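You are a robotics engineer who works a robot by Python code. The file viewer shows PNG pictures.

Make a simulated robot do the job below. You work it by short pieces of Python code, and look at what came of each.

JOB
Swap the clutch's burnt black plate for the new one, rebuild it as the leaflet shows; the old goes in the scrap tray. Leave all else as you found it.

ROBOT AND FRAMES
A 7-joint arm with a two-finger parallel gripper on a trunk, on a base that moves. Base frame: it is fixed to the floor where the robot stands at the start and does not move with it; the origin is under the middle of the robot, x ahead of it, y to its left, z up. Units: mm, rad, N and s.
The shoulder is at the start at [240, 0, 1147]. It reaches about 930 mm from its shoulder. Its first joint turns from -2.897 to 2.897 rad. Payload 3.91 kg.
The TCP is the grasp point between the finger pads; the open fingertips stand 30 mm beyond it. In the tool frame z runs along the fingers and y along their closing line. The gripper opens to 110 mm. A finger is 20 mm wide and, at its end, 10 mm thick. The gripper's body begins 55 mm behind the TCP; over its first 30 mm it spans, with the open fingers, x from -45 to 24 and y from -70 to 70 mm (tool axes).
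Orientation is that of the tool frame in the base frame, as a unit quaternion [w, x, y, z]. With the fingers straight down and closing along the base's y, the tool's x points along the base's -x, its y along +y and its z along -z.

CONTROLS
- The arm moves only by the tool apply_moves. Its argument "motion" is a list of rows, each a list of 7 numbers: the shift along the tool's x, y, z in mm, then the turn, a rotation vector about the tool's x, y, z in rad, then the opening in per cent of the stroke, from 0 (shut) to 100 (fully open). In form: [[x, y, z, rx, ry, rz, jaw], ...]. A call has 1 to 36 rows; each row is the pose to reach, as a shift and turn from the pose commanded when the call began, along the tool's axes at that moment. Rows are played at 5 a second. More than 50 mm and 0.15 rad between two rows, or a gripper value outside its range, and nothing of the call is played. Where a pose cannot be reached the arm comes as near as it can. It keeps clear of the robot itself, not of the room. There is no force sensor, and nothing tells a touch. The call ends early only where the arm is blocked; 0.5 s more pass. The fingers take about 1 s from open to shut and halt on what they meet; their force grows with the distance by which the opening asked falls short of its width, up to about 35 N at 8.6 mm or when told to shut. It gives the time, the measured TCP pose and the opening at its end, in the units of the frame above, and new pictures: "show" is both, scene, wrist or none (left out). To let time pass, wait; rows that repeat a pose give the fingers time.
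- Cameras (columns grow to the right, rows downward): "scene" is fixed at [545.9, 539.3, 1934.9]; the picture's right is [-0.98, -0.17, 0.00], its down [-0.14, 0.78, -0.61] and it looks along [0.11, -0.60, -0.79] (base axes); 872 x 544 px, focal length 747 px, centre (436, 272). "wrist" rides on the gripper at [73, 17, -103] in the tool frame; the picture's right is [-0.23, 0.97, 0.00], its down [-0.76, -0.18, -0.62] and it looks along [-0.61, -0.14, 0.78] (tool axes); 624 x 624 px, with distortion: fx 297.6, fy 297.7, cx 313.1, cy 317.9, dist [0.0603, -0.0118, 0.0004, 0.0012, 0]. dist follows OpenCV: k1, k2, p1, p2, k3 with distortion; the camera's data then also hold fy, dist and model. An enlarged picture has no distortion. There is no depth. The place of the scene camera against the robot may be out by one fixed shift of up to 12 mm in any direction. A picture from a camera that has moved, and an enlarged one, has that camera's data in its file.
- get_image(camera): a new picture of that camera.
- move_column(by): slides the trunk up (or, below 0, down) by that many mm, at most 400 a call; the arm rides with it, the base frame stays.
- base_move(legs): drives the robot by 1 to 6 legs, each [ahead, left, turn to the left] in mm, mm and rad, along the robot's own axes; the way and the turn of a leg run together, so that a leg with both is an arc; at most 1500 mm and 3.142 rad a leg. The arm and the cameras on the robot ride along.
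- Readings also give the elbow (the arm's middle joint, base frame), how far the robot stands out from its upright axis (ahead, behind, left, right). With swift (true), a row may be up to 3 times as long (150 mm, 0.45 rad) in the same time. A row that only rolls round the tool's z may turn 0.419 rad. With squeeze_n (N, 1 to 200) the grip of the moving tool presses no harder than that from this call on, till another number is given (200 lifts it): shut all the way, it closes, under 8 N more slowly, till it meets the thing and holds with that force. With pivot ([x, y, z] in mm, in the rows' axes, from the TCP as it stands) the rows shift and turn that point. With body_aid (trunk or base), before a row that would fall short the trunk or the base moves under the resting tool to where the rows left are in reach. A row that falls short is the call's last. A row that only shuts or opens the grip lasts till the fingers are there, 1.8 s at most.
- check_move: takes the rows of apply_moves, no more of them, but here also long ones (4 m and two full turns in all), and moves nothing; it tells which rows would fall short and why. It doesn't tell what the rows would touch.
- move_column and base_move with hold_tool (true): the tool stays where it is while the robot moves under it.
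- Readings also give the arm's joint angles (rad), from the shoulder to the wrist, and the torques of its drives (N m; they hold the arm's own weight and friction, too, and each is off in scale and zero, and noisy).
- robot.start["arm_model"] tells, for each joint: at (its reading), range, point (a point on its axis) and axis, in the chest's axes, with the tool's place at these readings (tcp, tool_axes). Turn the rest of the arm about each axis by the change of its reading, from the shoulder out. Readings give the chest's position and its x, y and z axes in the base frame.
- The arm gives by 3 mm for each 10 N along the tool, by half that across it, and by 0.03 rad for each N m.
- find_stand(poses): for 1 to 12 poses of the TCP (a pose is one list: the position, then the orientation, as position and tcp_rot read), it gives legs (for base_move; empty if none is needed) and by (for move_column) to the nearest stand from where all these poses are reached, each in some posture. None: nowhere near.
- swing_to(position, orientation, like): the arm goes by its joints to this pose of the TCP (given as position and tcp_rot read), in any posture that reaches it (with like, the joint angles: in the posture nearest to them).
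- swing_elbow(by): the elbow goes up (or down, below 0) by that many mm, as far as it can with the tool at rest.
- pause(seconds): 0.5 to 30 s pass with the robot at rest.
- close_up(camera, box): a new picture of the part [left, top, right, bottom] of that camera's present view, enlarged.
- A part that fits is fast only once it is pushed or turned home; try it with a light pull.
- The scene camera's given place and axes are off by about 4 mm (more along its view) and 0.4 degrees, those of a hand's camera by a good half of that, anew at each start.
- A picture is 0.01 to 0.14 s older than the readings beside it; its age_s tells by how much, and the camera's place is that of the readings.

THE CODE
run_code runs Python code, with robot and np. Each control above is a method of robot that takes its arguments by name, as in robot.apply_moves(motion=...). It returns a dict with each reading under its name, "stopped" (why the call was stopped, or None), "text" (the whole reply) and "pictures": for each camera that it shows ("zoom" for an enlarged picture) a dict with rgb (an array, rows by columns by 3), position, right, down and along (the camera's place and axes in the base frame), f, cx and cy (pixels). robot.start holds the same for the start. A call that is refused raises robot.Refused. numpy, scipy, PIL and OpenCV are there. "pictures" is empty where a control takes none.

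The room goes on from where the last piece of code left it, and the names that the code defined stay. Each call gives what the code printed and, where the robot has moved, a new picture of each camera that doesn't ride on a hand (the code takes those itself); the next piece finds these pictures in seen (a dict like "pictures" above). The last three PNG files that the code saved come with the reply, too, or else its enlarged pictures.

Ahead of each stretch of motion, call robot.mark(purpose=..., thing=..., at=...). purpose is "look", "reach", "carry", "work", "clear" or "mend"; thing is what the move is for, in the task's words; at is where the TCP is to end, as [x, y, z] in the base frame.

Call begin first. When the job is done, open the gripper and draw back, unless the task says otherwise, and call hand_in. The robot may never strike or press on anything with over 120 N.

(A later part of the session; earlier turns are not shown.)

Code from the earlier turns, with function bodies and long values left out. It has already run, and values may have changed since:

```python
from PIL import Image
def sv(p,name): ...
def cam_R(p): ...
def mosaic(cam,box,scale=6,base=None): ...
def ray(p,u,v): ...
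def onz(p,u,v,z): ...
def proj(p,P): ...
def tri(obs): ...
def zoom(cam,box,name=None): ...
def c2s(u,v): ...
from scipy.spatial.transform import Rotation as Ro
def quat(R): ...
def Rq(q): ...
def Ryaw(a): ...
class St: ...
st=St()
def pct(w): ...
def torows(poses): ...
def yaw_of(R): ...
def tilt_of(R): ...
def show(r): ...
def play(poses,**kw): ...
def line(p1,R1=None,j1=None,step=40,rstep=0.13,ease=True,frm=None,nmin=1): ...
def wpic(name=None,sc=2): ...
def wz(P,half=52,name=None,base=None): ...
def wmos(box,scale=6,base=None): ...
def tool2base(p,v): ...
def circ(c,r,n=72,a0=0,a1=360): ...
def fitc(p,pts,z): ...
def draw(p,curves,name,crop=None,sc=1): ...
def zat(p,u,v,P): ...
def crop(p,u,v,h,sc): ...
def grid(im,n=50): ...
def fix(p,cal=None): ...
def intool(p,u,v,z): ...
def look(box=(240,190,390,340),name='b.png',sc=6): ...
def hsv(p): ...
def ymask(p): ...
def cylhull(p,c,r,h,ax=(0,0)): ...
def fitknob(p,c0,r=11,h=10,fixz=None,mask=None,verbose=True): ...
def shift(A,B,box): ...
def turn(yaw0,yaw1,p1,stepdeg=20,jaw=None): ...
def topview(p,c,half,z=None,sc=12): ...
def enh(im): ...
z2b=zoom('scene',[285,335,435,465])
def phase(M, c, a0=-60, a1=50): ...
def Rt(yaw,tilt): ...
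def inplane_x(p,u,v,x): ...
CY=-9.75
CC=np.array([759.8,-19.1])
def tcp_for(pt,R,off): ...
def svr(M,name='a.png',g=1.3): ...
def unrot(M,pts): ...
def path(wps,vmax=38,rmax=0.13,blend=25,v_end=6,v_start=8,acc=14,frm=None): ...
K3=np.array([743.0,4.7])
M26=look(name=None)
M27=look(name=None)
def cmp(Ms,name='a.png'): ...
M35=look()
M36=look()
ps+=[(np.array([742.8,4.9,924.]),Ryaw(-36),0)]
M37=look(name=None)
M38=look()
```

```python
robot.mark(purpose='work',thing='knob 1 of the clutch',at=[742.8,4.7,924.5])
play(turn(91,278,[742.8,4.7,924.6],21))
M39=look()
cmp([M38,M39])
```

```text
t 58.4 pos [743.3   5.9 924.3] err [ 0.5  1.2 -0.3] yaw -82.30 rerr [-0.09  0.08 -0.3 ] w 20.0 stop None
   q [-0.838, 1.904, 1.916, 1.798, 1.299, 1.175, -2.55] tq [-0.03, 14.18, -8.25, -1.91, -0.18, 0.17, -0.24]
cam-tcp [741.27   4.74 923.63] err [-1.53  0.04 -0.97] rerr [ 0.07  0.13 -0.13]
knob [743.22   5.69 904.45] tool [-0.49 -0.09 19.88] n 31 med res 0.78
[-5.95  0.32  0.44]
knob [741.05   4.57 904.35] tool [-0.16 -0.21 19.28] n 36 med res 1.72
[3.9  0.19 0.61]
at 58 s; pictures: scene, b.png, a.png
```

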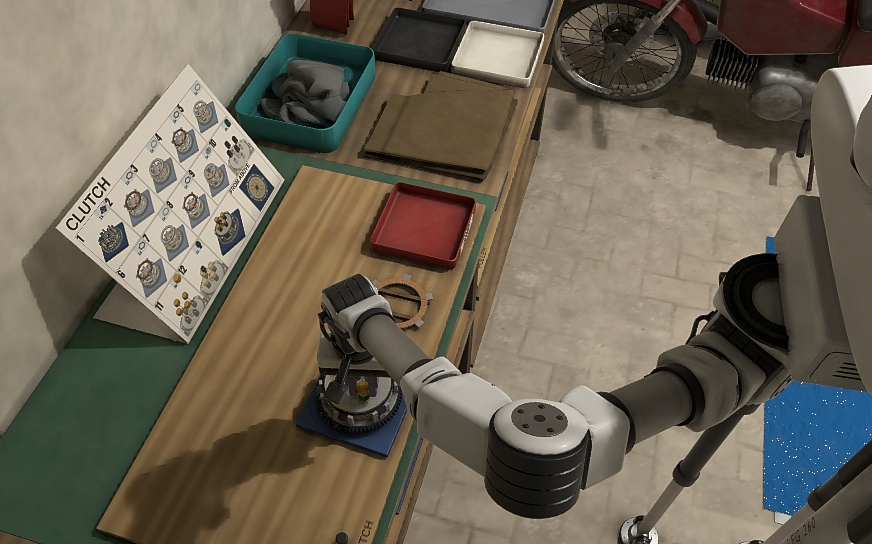

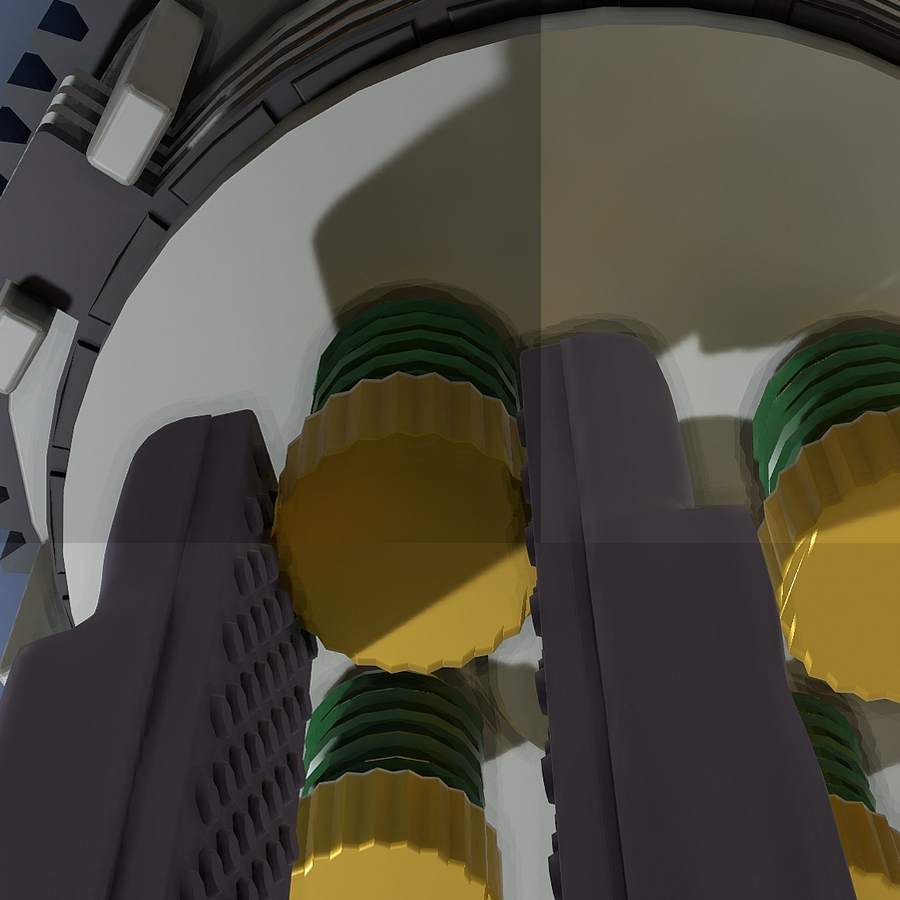

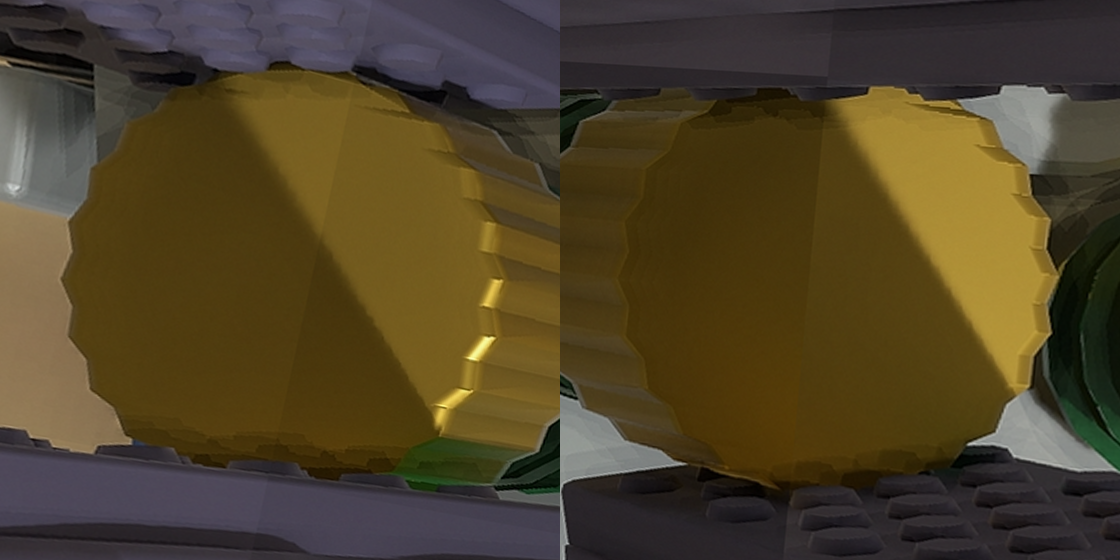

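```python
robot.mark(purpose='work',thing='knob 1 of the clutch',at=[742.8,4.7,973])
play([(st.p+[0,0,49],st.R,0)])
M40=look()
```

```text
t 59.1 pos [743.5   6.6 926.4] err [  0.7   1.9 -47.2] yaw -81.97 rerr [-0.02  0.32  0.03] w 20.0 stop stopped in row 1: the arm was blocked; the commanded pose is now the measured one
   q [-0.841, 1.909, 1.913, 1.798, 1.29, 1.18, -2.55] tq [0.52, 15.5, -9.28, -1.31, -0.34, 0.46, -0.09]
time_s: 59.1
position: [743.5, 6.6, 926.4]
tcp_rot: [-0.002, 0.656, 0.755, -0.002]
gripper_width: 20.0
joint angles: [-0.841, 1.909, 1.913, 1.798, 1.29, 1.18, -2.55]
joint torques: [0.52, 15.5, -9.28, -1.31, -0.34, 0.46, -0.09]
elbow: [494.4, 232.8, 1261.6]
joints allow a turn about the tool's z of: [5.585, -0.524]
trunk travel left (down, up): [-667.0, 15.0]
robot x, y, heading: [1.0, 3.8, 0.004]
stands out: [802.0, 340.0, 340.0, 340.0]
chest position: [140.6, -0.4, 1152.0]
chest axes: [[1.0, 0.0001, -0.0006], [-0.0001, 1.0, 0.0], [0.0006, 0.0, 1.0]]
stopped in row 1: the arm was blocked; the commanded pose is now the measured one
Traceback (most recent call last):
  File "code58", line 3, in <module>
    play([(st.p+[0,0,49],st.R,0)])
    ~~~~^^^^^^^^^^^^^^^^^^^^^^^^^^
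  File "code8", line 26, in play
    print(r['text']); raise RuntimeError('stopped')
                      ^^^^^^^^^^^^^^^^^^^^^^^^^^^^^
RuntimeError: stopped
at 59 s; pictures: scene
```

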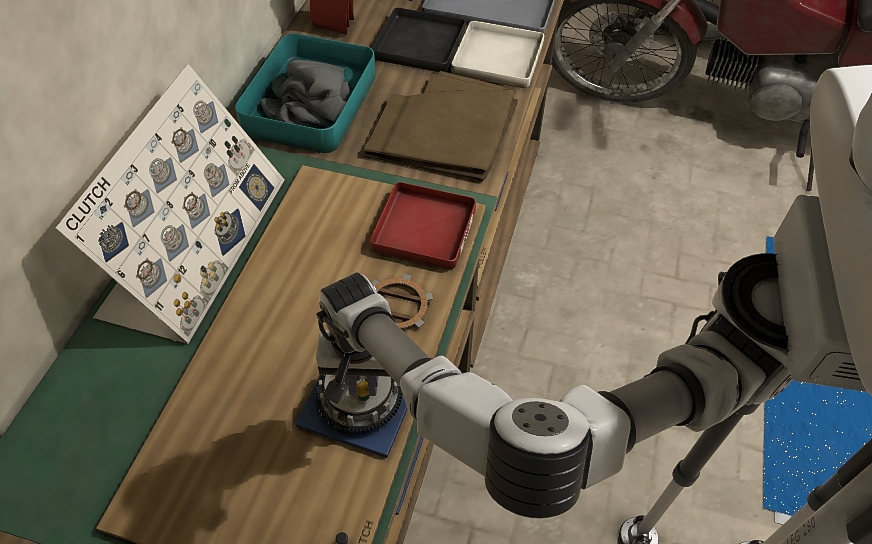

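```python
def resync():
    r=st.last; st.p=np.array(r['position'],float); st.R=Rq(r['tcp_rot'])
resync()
M40=look()
fitknob(M40,[*K3,904],r=10.82,h=9.8)
z2c=zoom('scene',[285,335,435,465],'a.png');print('base',shift(z2b,z2c,(150,350,230,420)),shift(z2b,z2c,(510,460,600,530)))
```

```text
cam-tcp [742.93   4.9  927.24] err [-0.57 -1.7   0.84] rerr [-0.14 -0.05  0.1 ]
knob [742.72   4.19 904.61] tool [-0.63 -0.19 22.63] n 32 med res 1.91
base (-1, 1, 0.94) (0, 0, 0.99)
at 59 s; pictures: b.png, a.png
```

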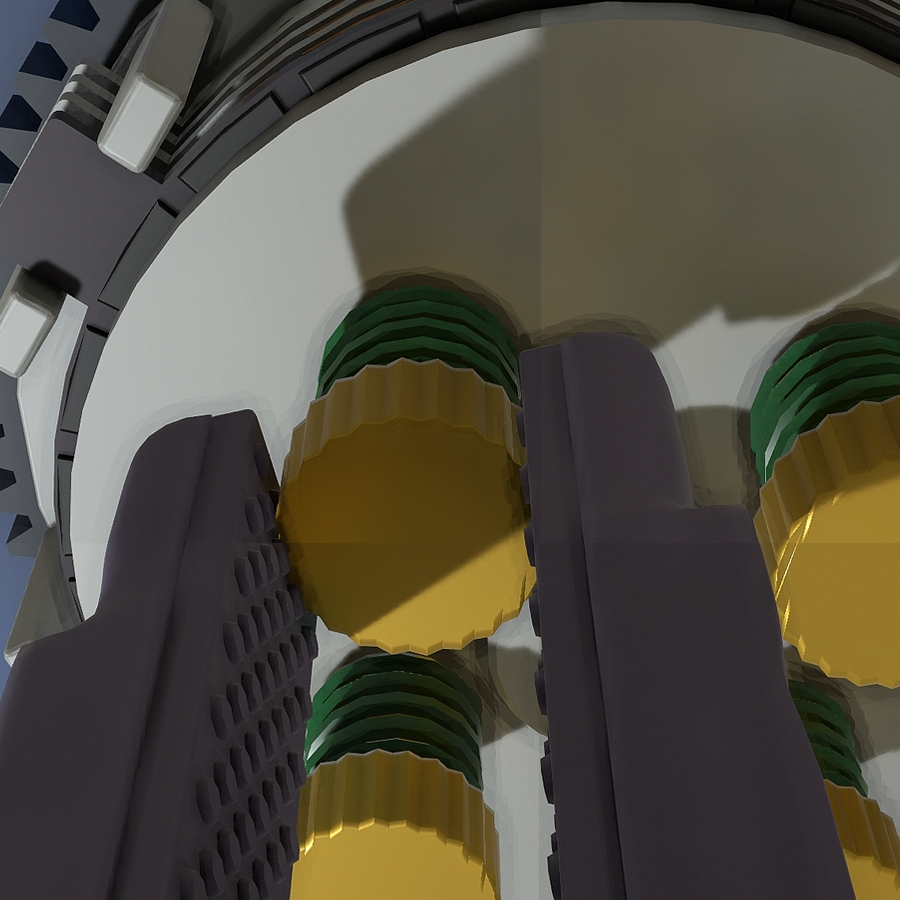

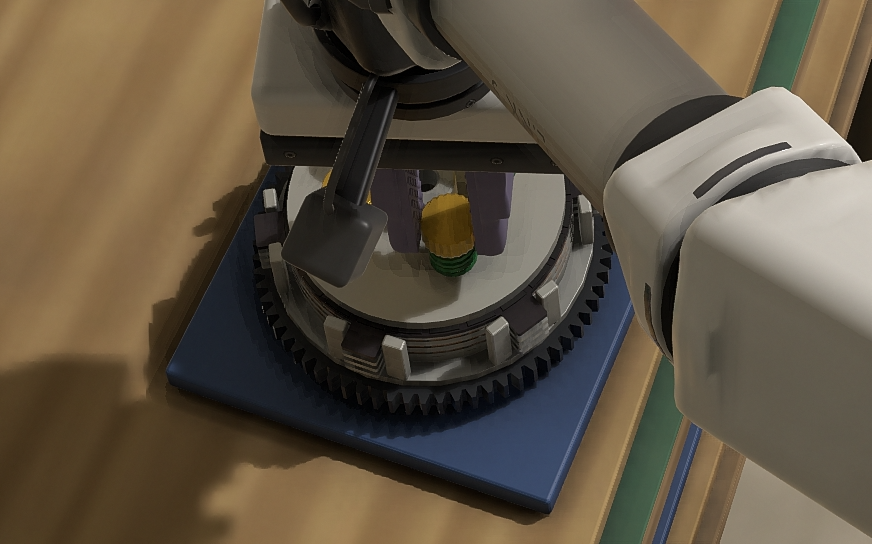

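```python
def cl(x,y): 
    a=np.radians(CY);return CC+np.array([x*np.cos(a)-y*np.sin(a),x*np.sin(a)+y*np.cos(a)])
CC=np.array([759.2,-18.2])
KS={'K3':cl(-19.8,19.8),'K2':cl(-19.8,-19.8),'K1':cl(19.8,-19.8),'K4':cl(19.8,19.8)};print(KS)
robot.mark(purpose='reach',thing='knob 2 of the clutch',at=[*map(float,KS['K2']),925])
play([(st.p.copy(),st.R,pct(27))])
off=np.array([0.3,0.8])
ps=path([(st.p+[0,0,22],),([*(KS['K2']+off),948],Ryaw(205)),([*(KS['K2']+off),940],)],blend=8,rmax=0.145)
play(ps)
M41=look()
fitknob(M41,[*KS['K2'],904],r=10.82,h=9.8)
```

```text
{'K3': array([743.03911021,   4.66713015]), 'K2': array([736.33286985, -34.36088979]), 'K1': array([775.36088979, -41.06713015]), 'K4': array([782.06713015,  -2.03911021])}
t 59.9 pos [741.5   5.  928.8] err [-2.  -1.6  2.4] yaw -81.97 rerr [0. 0. 0.] w 27.0 stop None
   q [-0.843, 1.913, 1.909, 1.799, 1.286, 1.182, -2.55] tq [0.72, 14.04, -8.4, -2.3, 0.04, 0.09, 0.01]
t 62.6 pos [734.8 -34.3 941.5] err [-1.83 -0.74  1.5 ] yaw -155.04 rerr [-0.27  0.17 -0.04] w 27.0 stop None
   q [-0.81, 1.845, 1.805, 1.827, 1.354, 1.281, -1.388] tq [0.45, 13.91, -8.92, -1.64, 0.08, -0.07, -0.09]
cam-tcp [735.22 -34.48 942.19] err [-1.41 -0.92  2.19] rerr [-0.04  0.06 -0.06]
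no blob
at 63 s; pictures: scene, b.png
```

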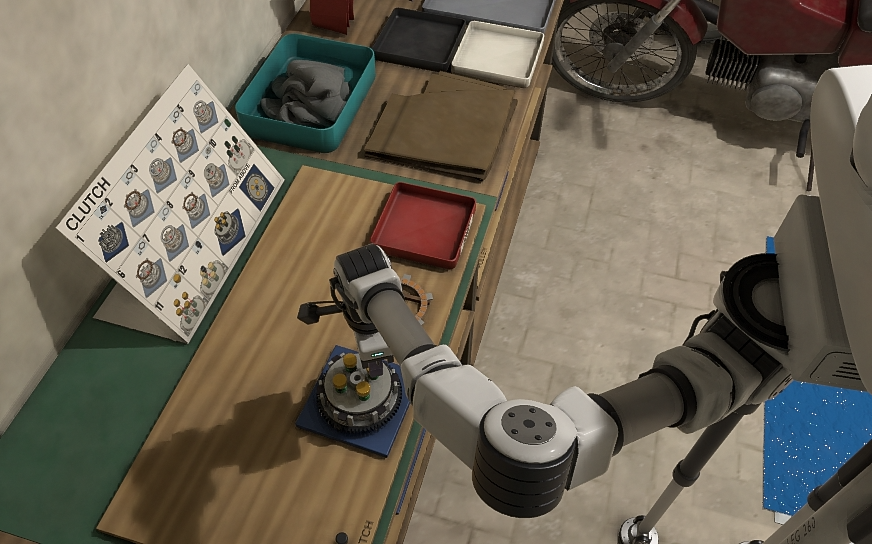

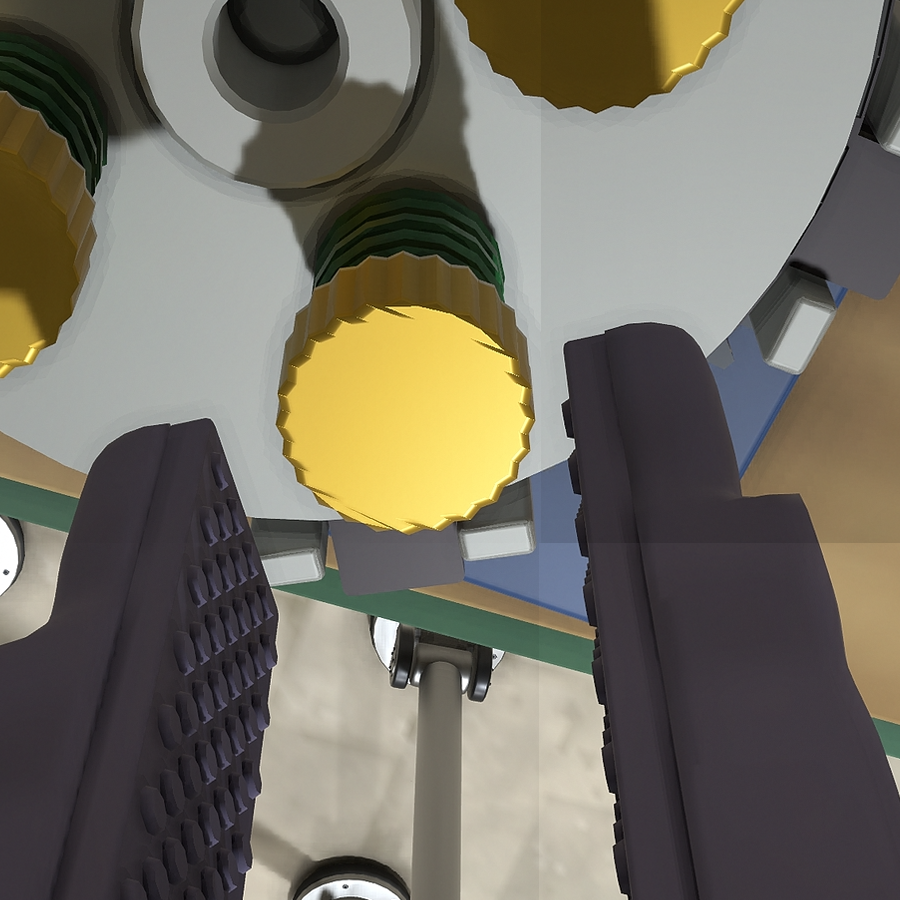

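```python
st.p=st.p+np.array([-1.2,-0.8,2.0])
v=intool(M41,404,420,36.5);print(v)
tg=st.p+st.R@np.array([v[0],v[1],0]);tg[2]=924.8;print(tg)
play(line(tg,step=8)+[(tg,st.R,0)])
M42=look(name=None)
robot.mark(purpose='work',thing='knob 2 of the clutch',at=[float(x) for x in tg])
play(turn(205,227.5,tg,7.5))
M43=look(name=None)
Image.fromarray(np.hstack([M42['rgb'],M43['rgb']])).save('a.png')
```

```text
[ 2.95251363 -0.16430672 36.5       ]
[738.03931692 -32.96419115 924.8       ]
t 64.3 pos [737.4 -33.2 925.9] err [-0.64 -0.24  1.1 ] yaw -154.93 rerr [-0.16  0.2   0.07] w 20.4 stop None
   q [-0.798, 1.822, 1.833, 1.813, 1.379, 1.264, -1.388] tq [0.71, 14.42, -9.09, -1.18, -0.04, -0.11, -0.02]
cam-tcp [738.17 -33.98 925.54] err [ 0.13 -1.01  0.74] rerr [-0.02  0.11  0.03]
t 65.3 pos [737.7 -33.6 926. ] err [-0.34 -0.64  1.2 ] yaw -133.08 rerr [ 0.16  0.2  -0.58] w 20.5 stop None
   q [-0.791, 1.845, 1.855, 1.813, 1.358, 1.241, -1.765] tq [1.99, 14.35, -9.24, -1.48, -0.19, -0.67, -0.26]
cam-tcp [736.64 -34.03 926.1 ] err [-1.4  -1.06  1.3 ] rerr [ 0.05  0.13 -0.49]
at 65 s; pictures: scene, a.png
```

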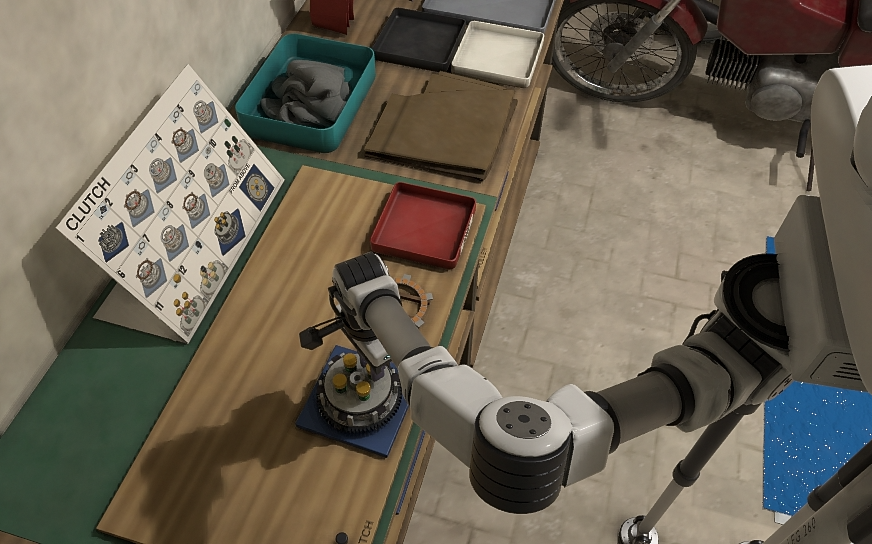

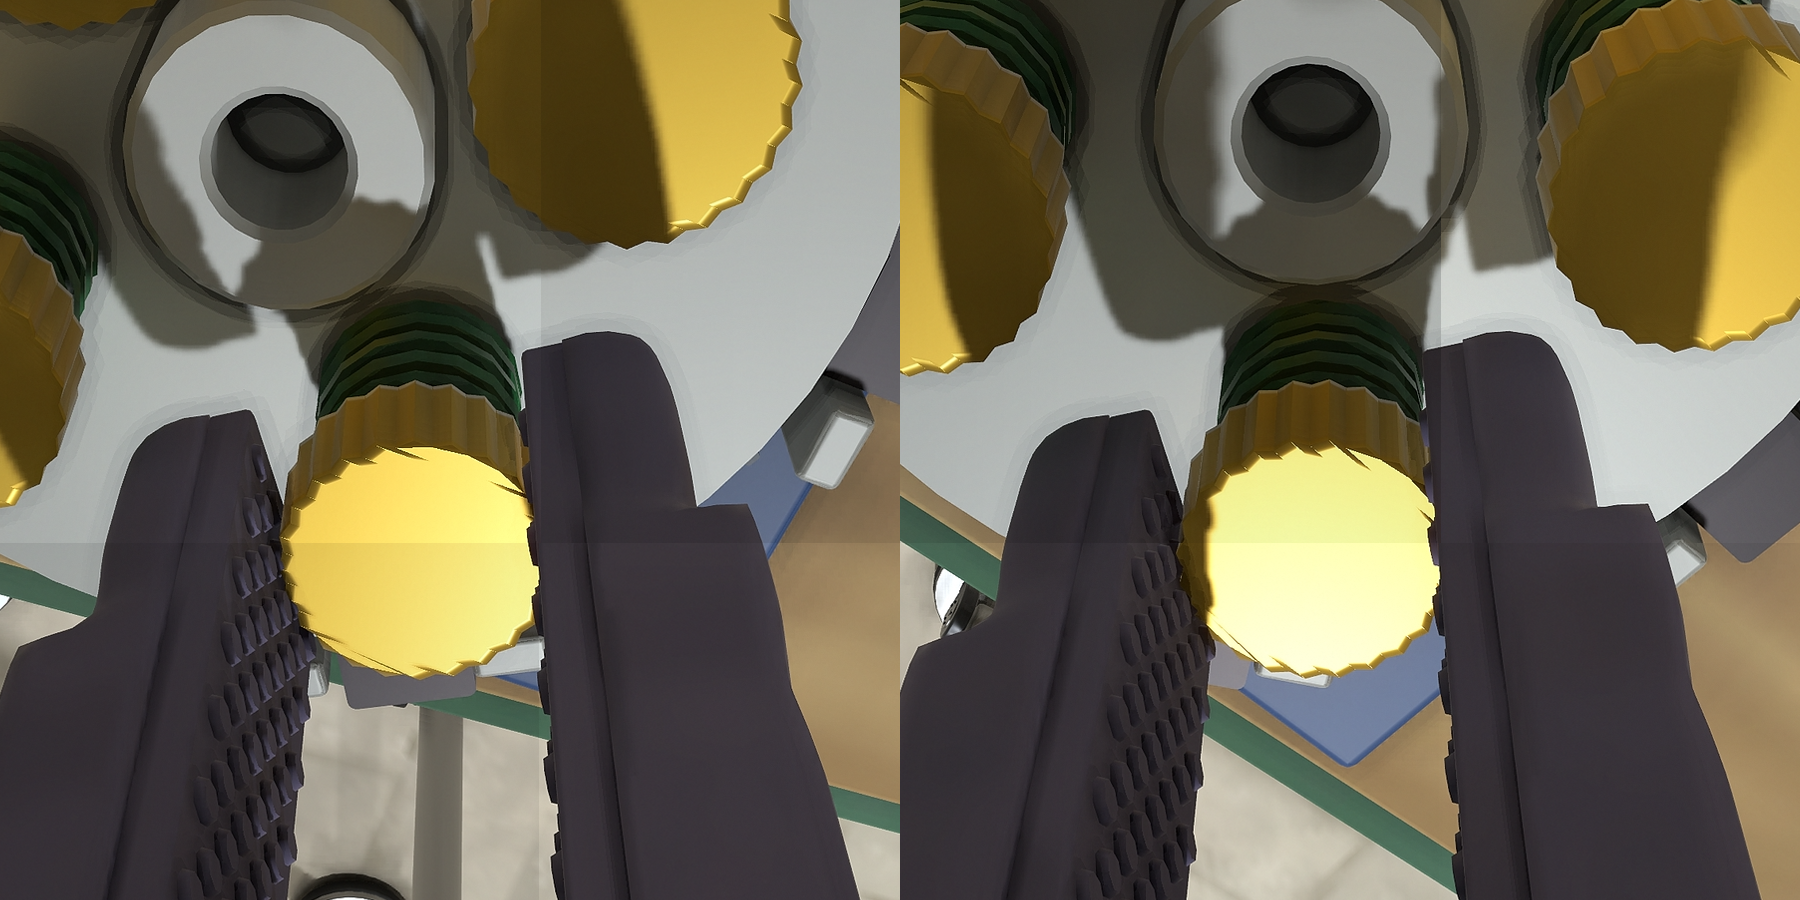

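```python
robot.mark(purpose='work',thing='knob 2 of the clutch',at=[float(x) for x in tg+[0,0,11]])
play(line(tg+[-0.5,-0.5,11],step=3,ease=False))
M44=look()
print('knob',shift(M43,M44,(320,350,510,470)),'spring',shift(M43,M44,(330,280,500,370)))
```

```text
t 66.4 pos [736.8 -33.8 929.1] err [-0.74 -0.34 -6.7 ] yaw -132.72 rerr [ 0.12  0.3  -0.21] w 20.5 stop None
   q [-0.794, 1.855, 1.847, 1.817, 1.347, 1.246, -1.768] tq [1.75, 20.34, -16.61, -3.64, 0.06, -0.52, -0.08]
cam-tcp [737.89 -32.86 928.36] err [ 0.35  0.61 -7.44] rerr [ 0.09  0.21 -0.21]
knob (3, -28, 0.95) spring (2, -24, 0.93)
at 66 s; pictures: scene, b.png
```

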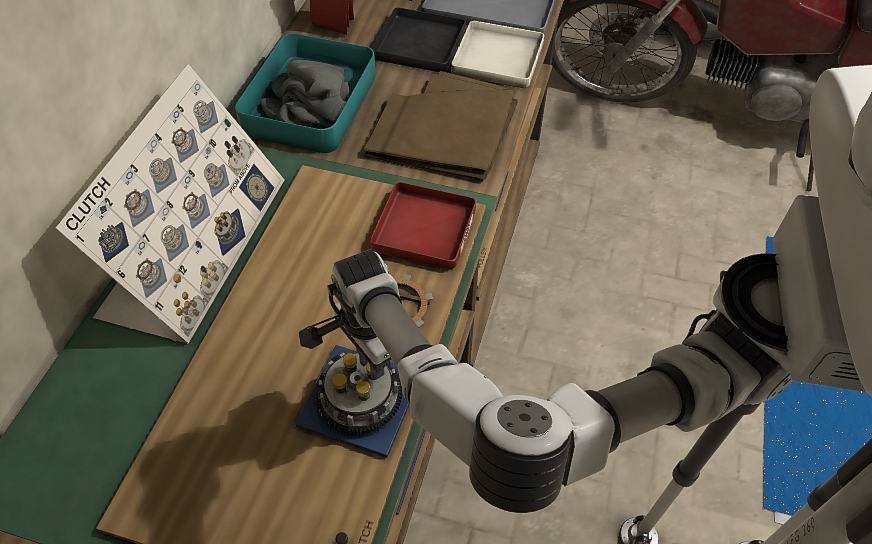

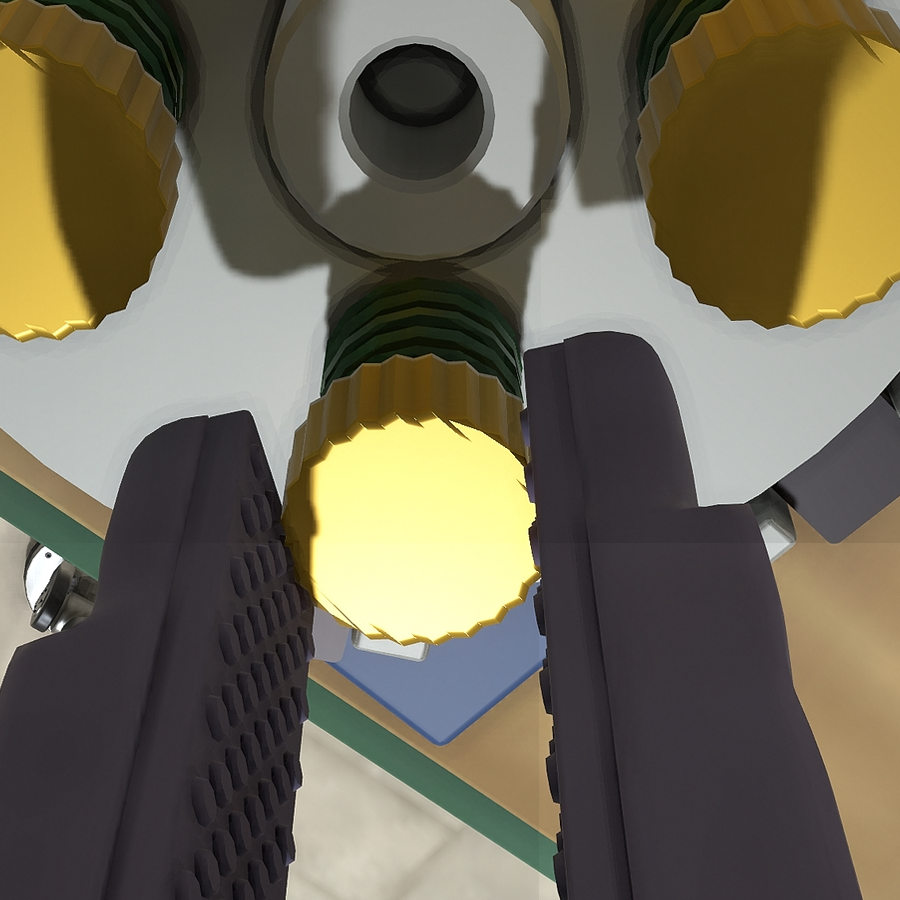

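```python
robot.mark(purpose='mend',thing='knob 2 of the clutch',at=[737.2,-33.6,936])
p1=np.array([737.4,-33.5,928.8])
play([(p1,st.R,0),(p1,st.R,pct(26.5))])
p2=np.array([737.4,-33.5,940.])
ps=line(p2,Ryaw(215),nmin=2)+[(p2,Ryaw(215),pct(3))]
ps+=line(p2-[0,0,4.5],frm=ps[-1])
play(ps)
M45=look()
```

```text
t 67.6 pos [736.2 -33.8 928.8] err [-1.2 -0.3  0. ] yaw -132.82 rerr [ 0.09 -0.21 -0.32] w 26.6 stop None
   q [-0.792, 1.854, 1.85, 1.82, 1.358, 1.239, -1.777] tq [0.3, 13.94, -8.67, -1.5, 0.12, -0.06, -0.06]
t 69.9 pos [737.7 -33.7 934.8] err [ 0.3 -0.2 -0.7] yaw -144.98 rerr [ 0.03 -0.11  0.02] w 3.0 stop None
   q [-0.801, 1.848, 1.827, 1.82, 1.354, 1.262, -1.559] tq [0.79, 14.12, -8.8, -1.77, 0.11, -0.06, -0.05]
cam-tcp [736.16 -33.94 934.94] err [-1.24 -0.44 -0.56] rerr [ 0.08 -0.01  0.02]
at 70 s; pictures: scene, b.png
```

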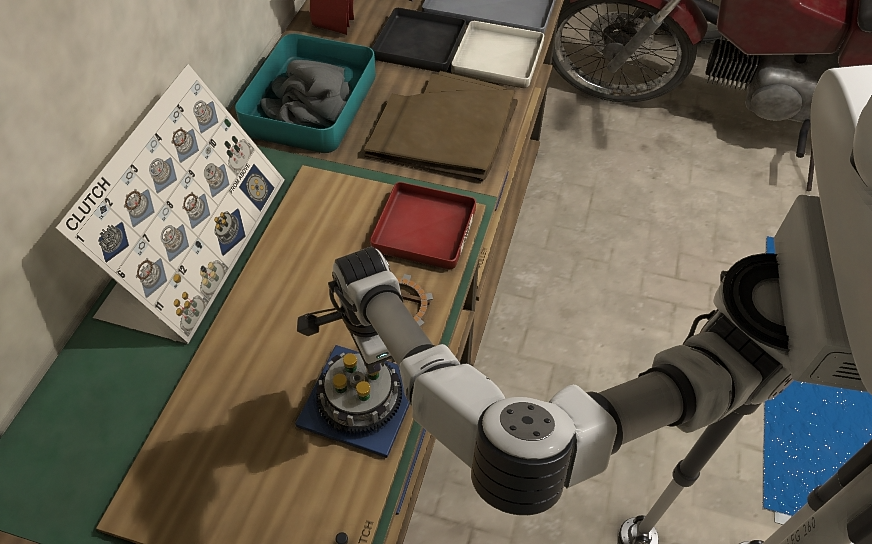

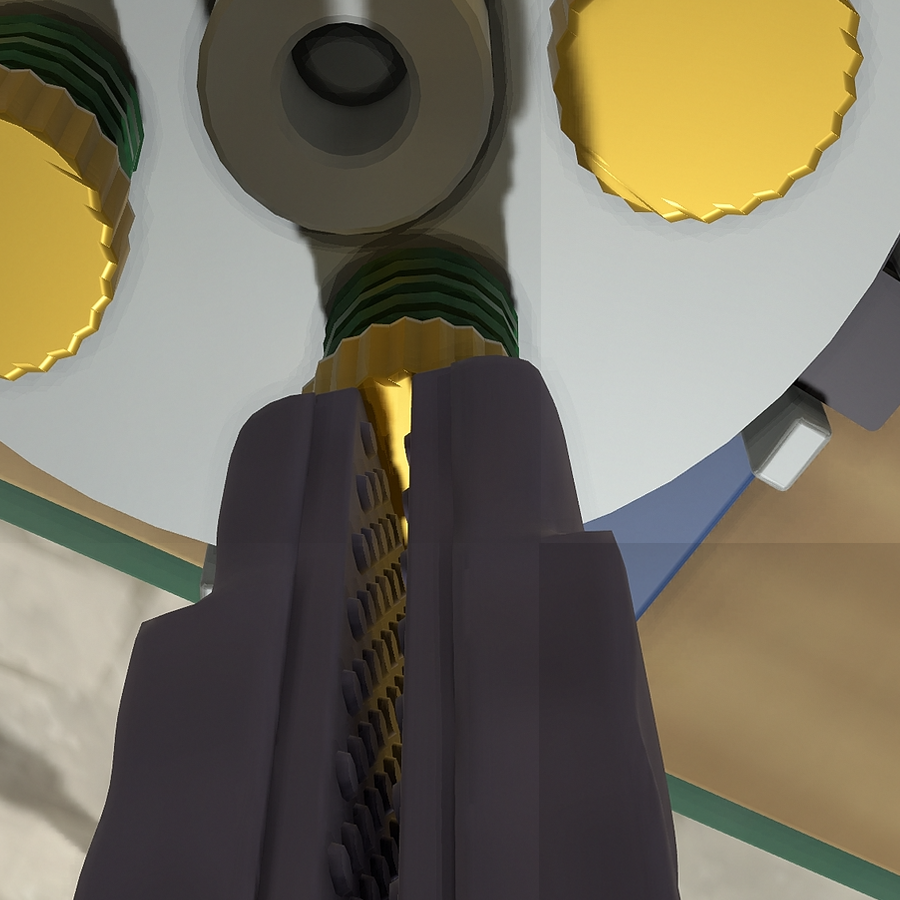

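```python
robot.mark(purpose='work',thing='knob 2 of the clutch',at=[737.2,-33.6,934.5])
play(line([737.0,-33.2,911],step=4,ease=False))
M46=look(name=None)
```

```text
t 71.6 pos [737.4 -33.7 934.5] err [ 0.4 -0.5 23.5] yaw -145.09 rerr [ 0.14 -0.44 -0.09] w 3.0 stop None
   q [-0.794, 1.841, 1.834, 1.812, 1.365, 1.257, -1.56] tq [4.39, -2.68, 8.27, 2.24, 0.09, -1.77, -0.05]
cam-tcp [736.72 -34.28 935.88] err [-0.28 -1.08 24.88] rerr [ 0.1  -0.47  0.07]
at 72 s; pictures: scene, 417_zoom.png, 418_zoom.png, 419_zoom.png
```

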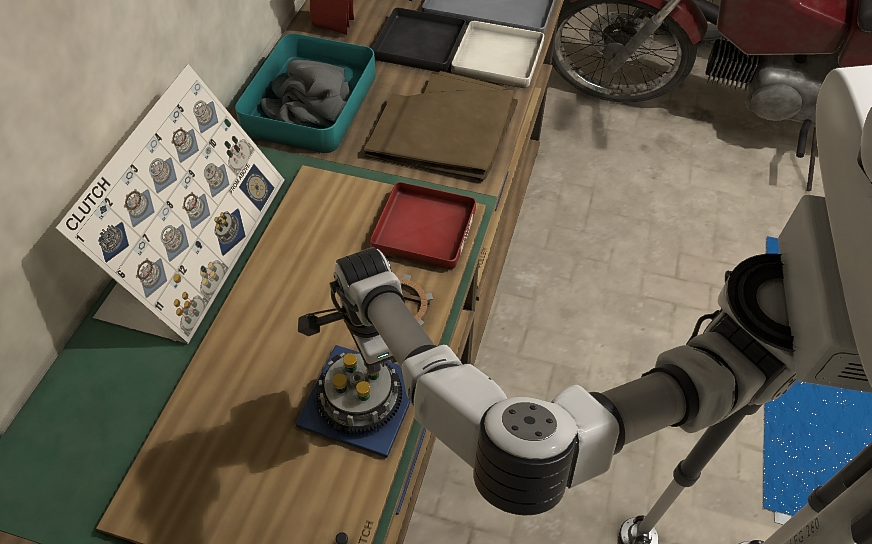

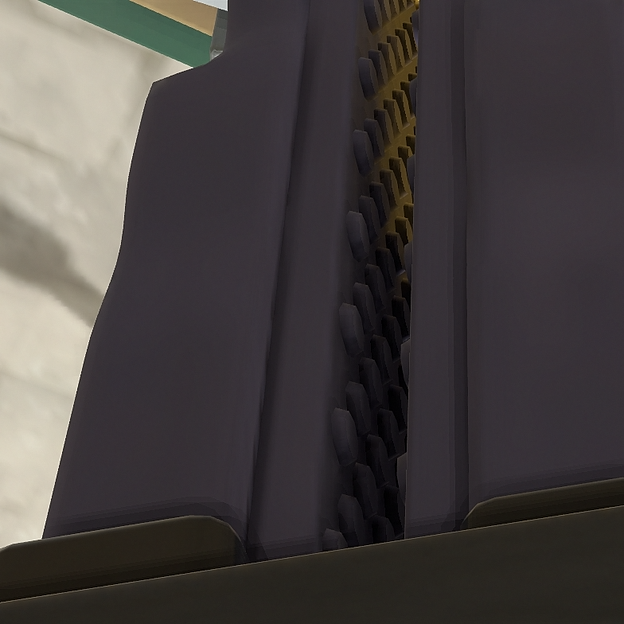

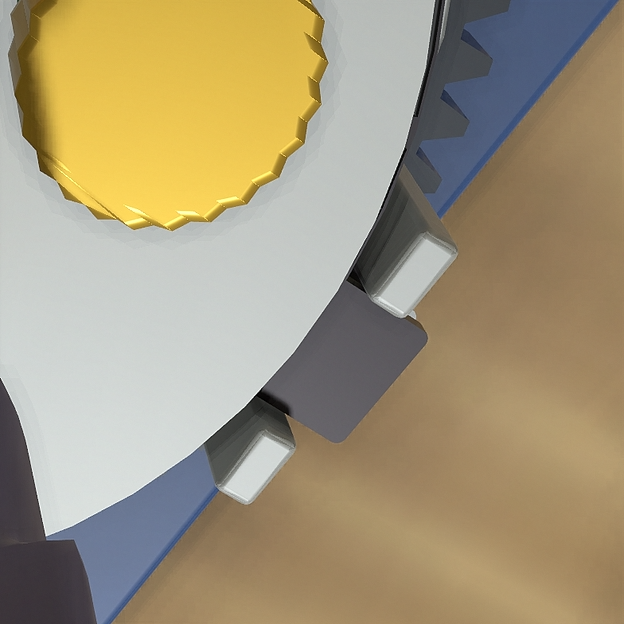

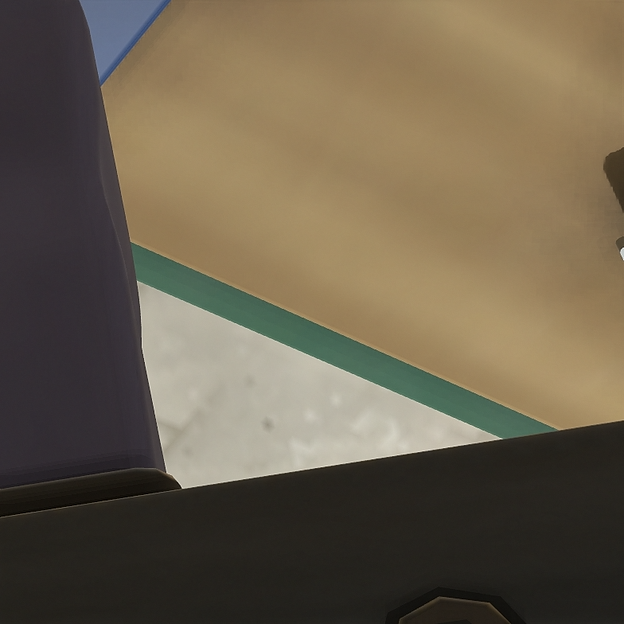

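```python
AM=robot.start['arm_model']
def fk(q,chest=np.array([139.7,0.5,1147.8])):
    pts=[np.array(p,float) for p in AM['point']];ax=[np.array(a,float)/np.linalg.norm(a) for a in AM['axis']]
    tcp=np.array(AM['tcp'],float);T=np.array(AM['tool_axes'],float).T
    for i in range(7):
        Rr=Ro.from_rotvec(ax[i]*(q[i]-AM['at'][i])).as_matrix()
        for j in range(i+1,7): pts[j]=pts[i]+Rr@(pts[j]-pts[i]);ax[j]=Rr@ax[j]
        tcp=pts[i]+Rr@(tcp-pts[i]);T=Rr@T
    return tcp+chest,T,[p+chest for p in pts],ax
def force(i1,i0):
    q=st.log[i1][5];dt=np.array(st.log[i1][6])-np.array(st.log[i0][6])
    tcp,T,pts,ax=fk(q);tip=tcp+T[:,2]*30
    J=np.array([np.cross(a,(tip-p)/1000) for a,p in zip(ax,pts)])
    w=np.array([0.4,0.4,0.5,0.6,2,2,0])
    F=np.linalg.lstsq(J*w[:,None],dt*w,rcond=None)[0]
    return F.round(1),(dt-J@F).round(2)
print(force(-1,-2))
ps=line([737.0,-30.7,910],nmin=1)
ps+=[(np.array([737.0,-30.7,910.]),Ryaw(215+3.2*k),st.jaw) for k in range(1,8)]
play(ps)
print(force(-1,-3))
M47=look(name=None)
Image.fromarray(np.clip(np.hstack([M46['rgb'],M47['rgb']])*1.3,0,255).astype(np.uint8)).save('a.png')
```

```text
(array([  4.4,  -6. , -52.5]), array([ 0.77,  0.59,  0.34, -0.03,  0.01,  0.02,  0.  ]))
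t 73.5 pos [736.1 -33.3 935.3] err [-0.9 -2.6 25.3] yaw -123.69 rerr [-0.23 -0.78 -1.09] w 3.0 stop None
   q [-0.799, 1.854, 1.84, 1.817, 1.353, 1.241, -1.927] tq [0.29, -2.42, 10.57, 1.69, 0.23, -0.44, -0.24]
(array([  2.2,  -0.6, -53.3]), array([-0.72,  0.44,  0.42, -0.5 , -0.15, -0.08, -0.19]))
cam-tcp [736.58 -33.42 935.51] err [-0.42 -2.72 25.51] rerr [-0.25 -0.76 -1.02]
at 73 s; pictures: scene, a.png
```

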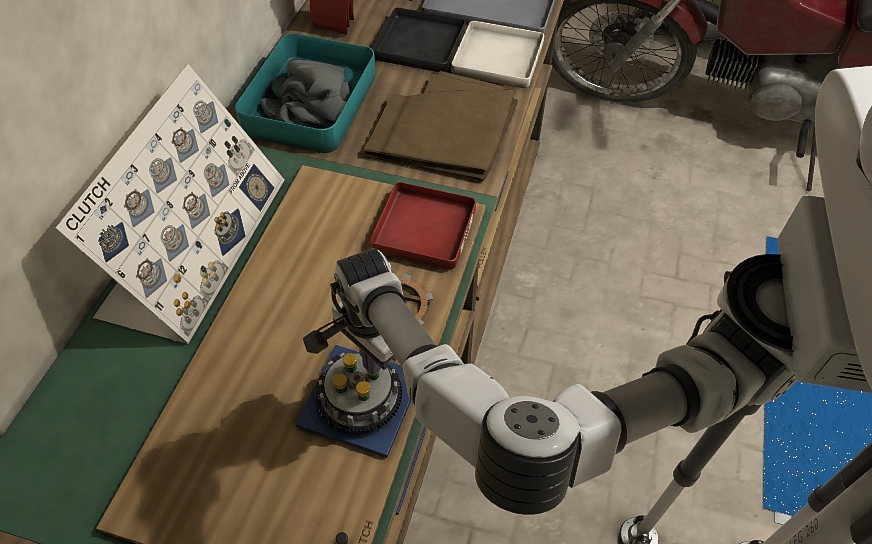

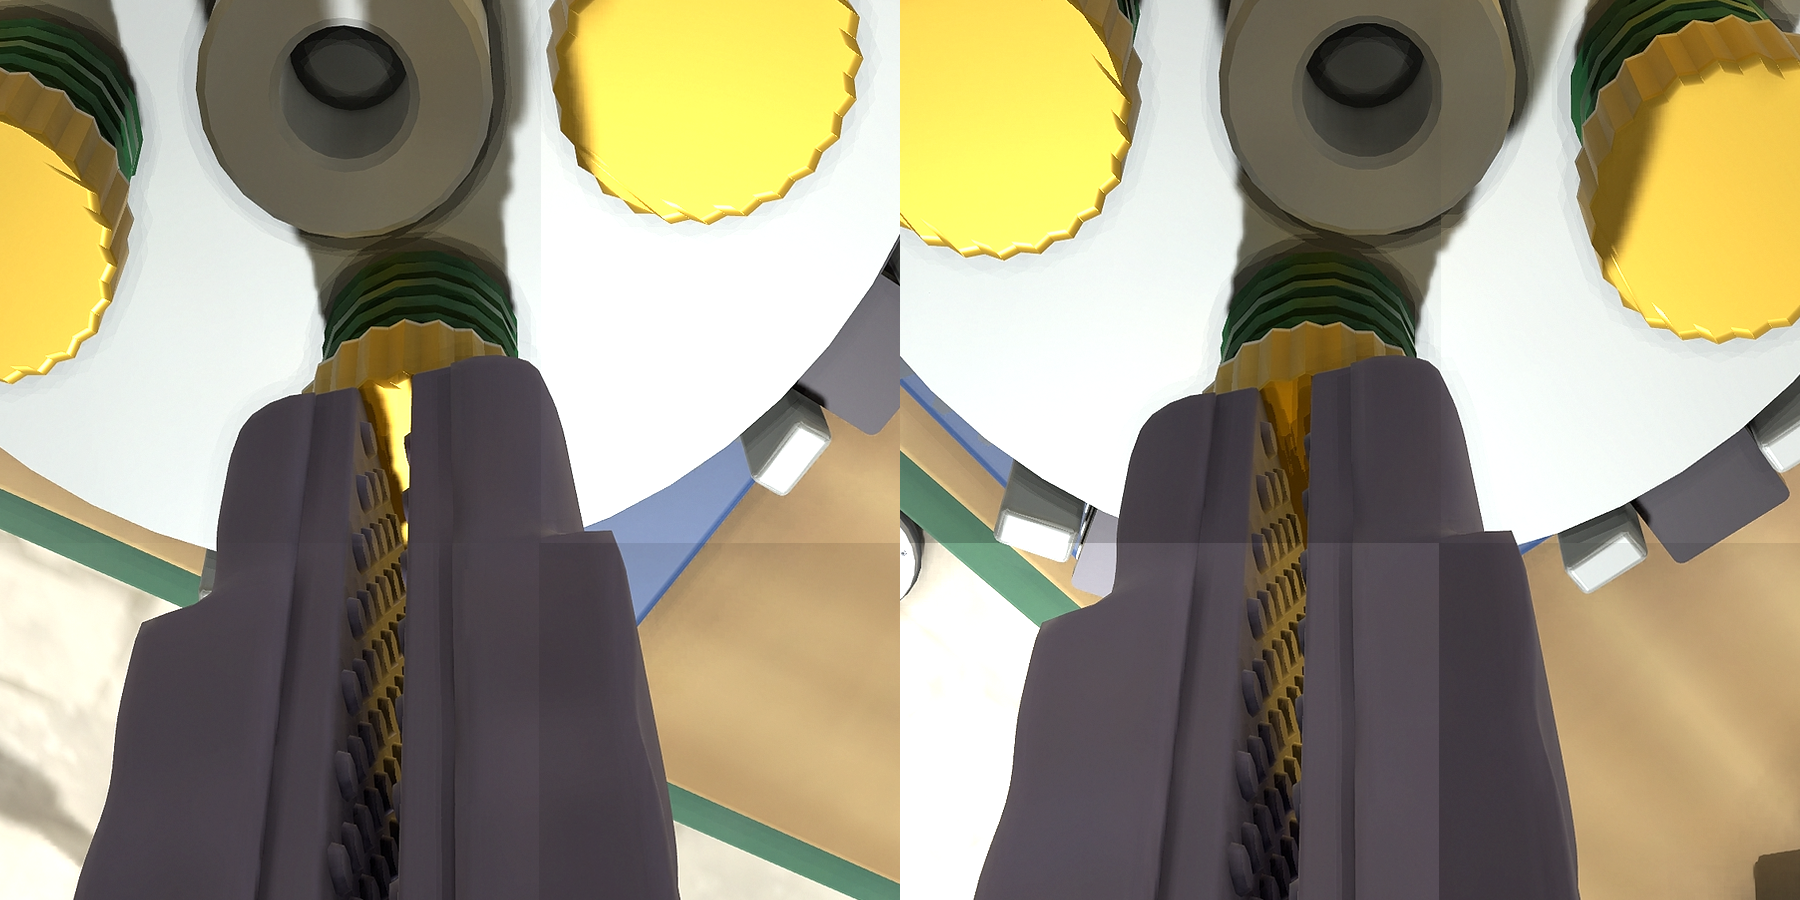

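```python
a=np.vstack([crop(M46,410,340,110,5)[200:900],crop(M47,410,340,110,5)[200:900]])
b=np.vstack([crop(M26,410,390,110,5)[200:900],crop(M27,410,390,110,5)[200:900]])
Image.fromarray(np.clip(np.hstack([a*1.6,b*1.2]),0,255).astype(np.uint8)).resize((1760,1120)).save('a.png')
```

```text
at 73 s; pictures: a.png
```

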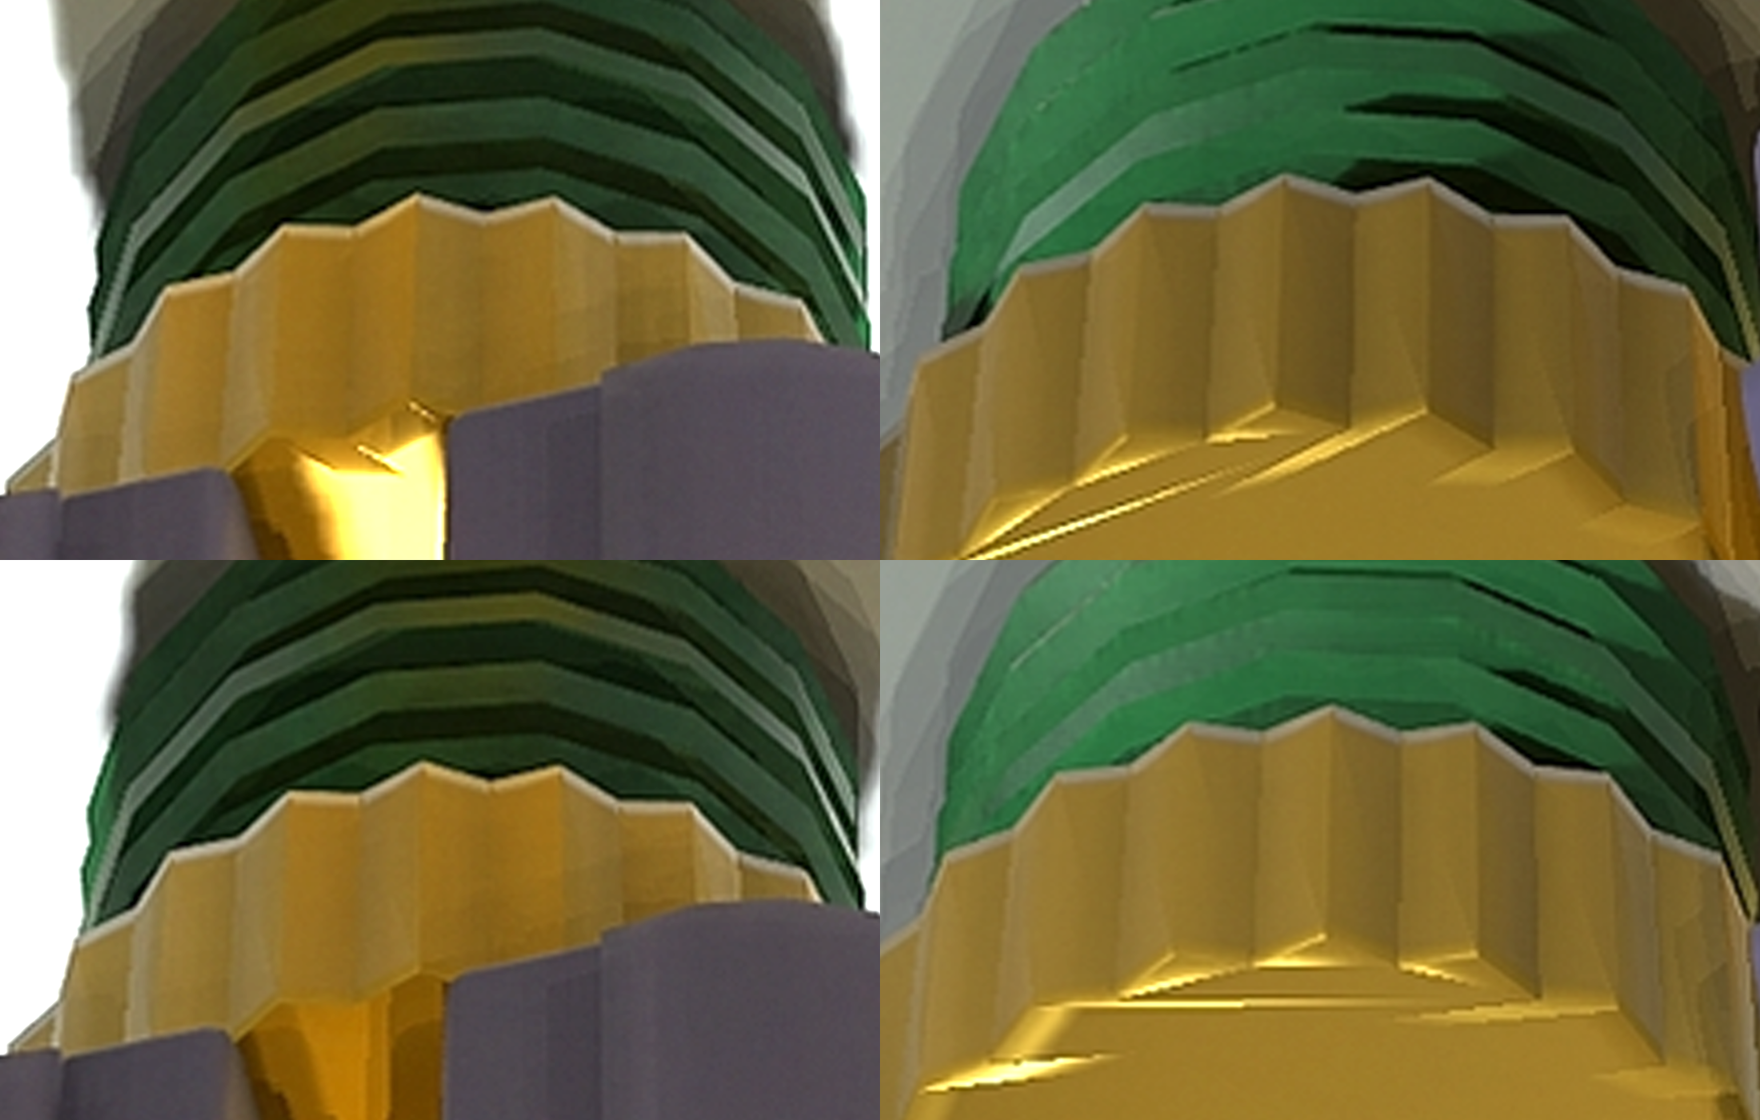

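```python
robot.mark(purpose='work',thing='knob 2 of the clutch',at=[737,-33.5,935.5])
play(turn(237.4,290,[737.0,-30.9,910.5],8))
print(force(-1,-4))
M48=look(name=None)
a=np.vstack([crop(M47,410,340,110,5)[200:900],crop(M48,410,340,110,5)[200:900]])
Image.fromarray(np.clip(a*1.6,0,255).astype(np.uint8)).save('a.png')
```

```text
t 75.2 pos [735.2 -33.  935.8] err [-1.8 -2.1 25.3] yaw -70.78 rerr [-0.14 -0.6  -0.78] w 3.0 stop None
   q [-0.778, 1.916, 1.897, 1.819, 1.295, 1.18, -2.836] tq [0.42, -1.68, 9.87, 1.53, 0.85, -0.95, -0.11]
(array([  5.6,  -0.5, -53.8]), array([-0.42,  1.07,  0.78, -0.3 , -0.15, -0.1 , -0.06]))
cam-tcp [735.05 -32.83 935.2 ] err [-1.95 -1.93 24.7 ] rerr [-0.08 -0.59 -0.55]
at 75 s; pictures: scene, a.png
```

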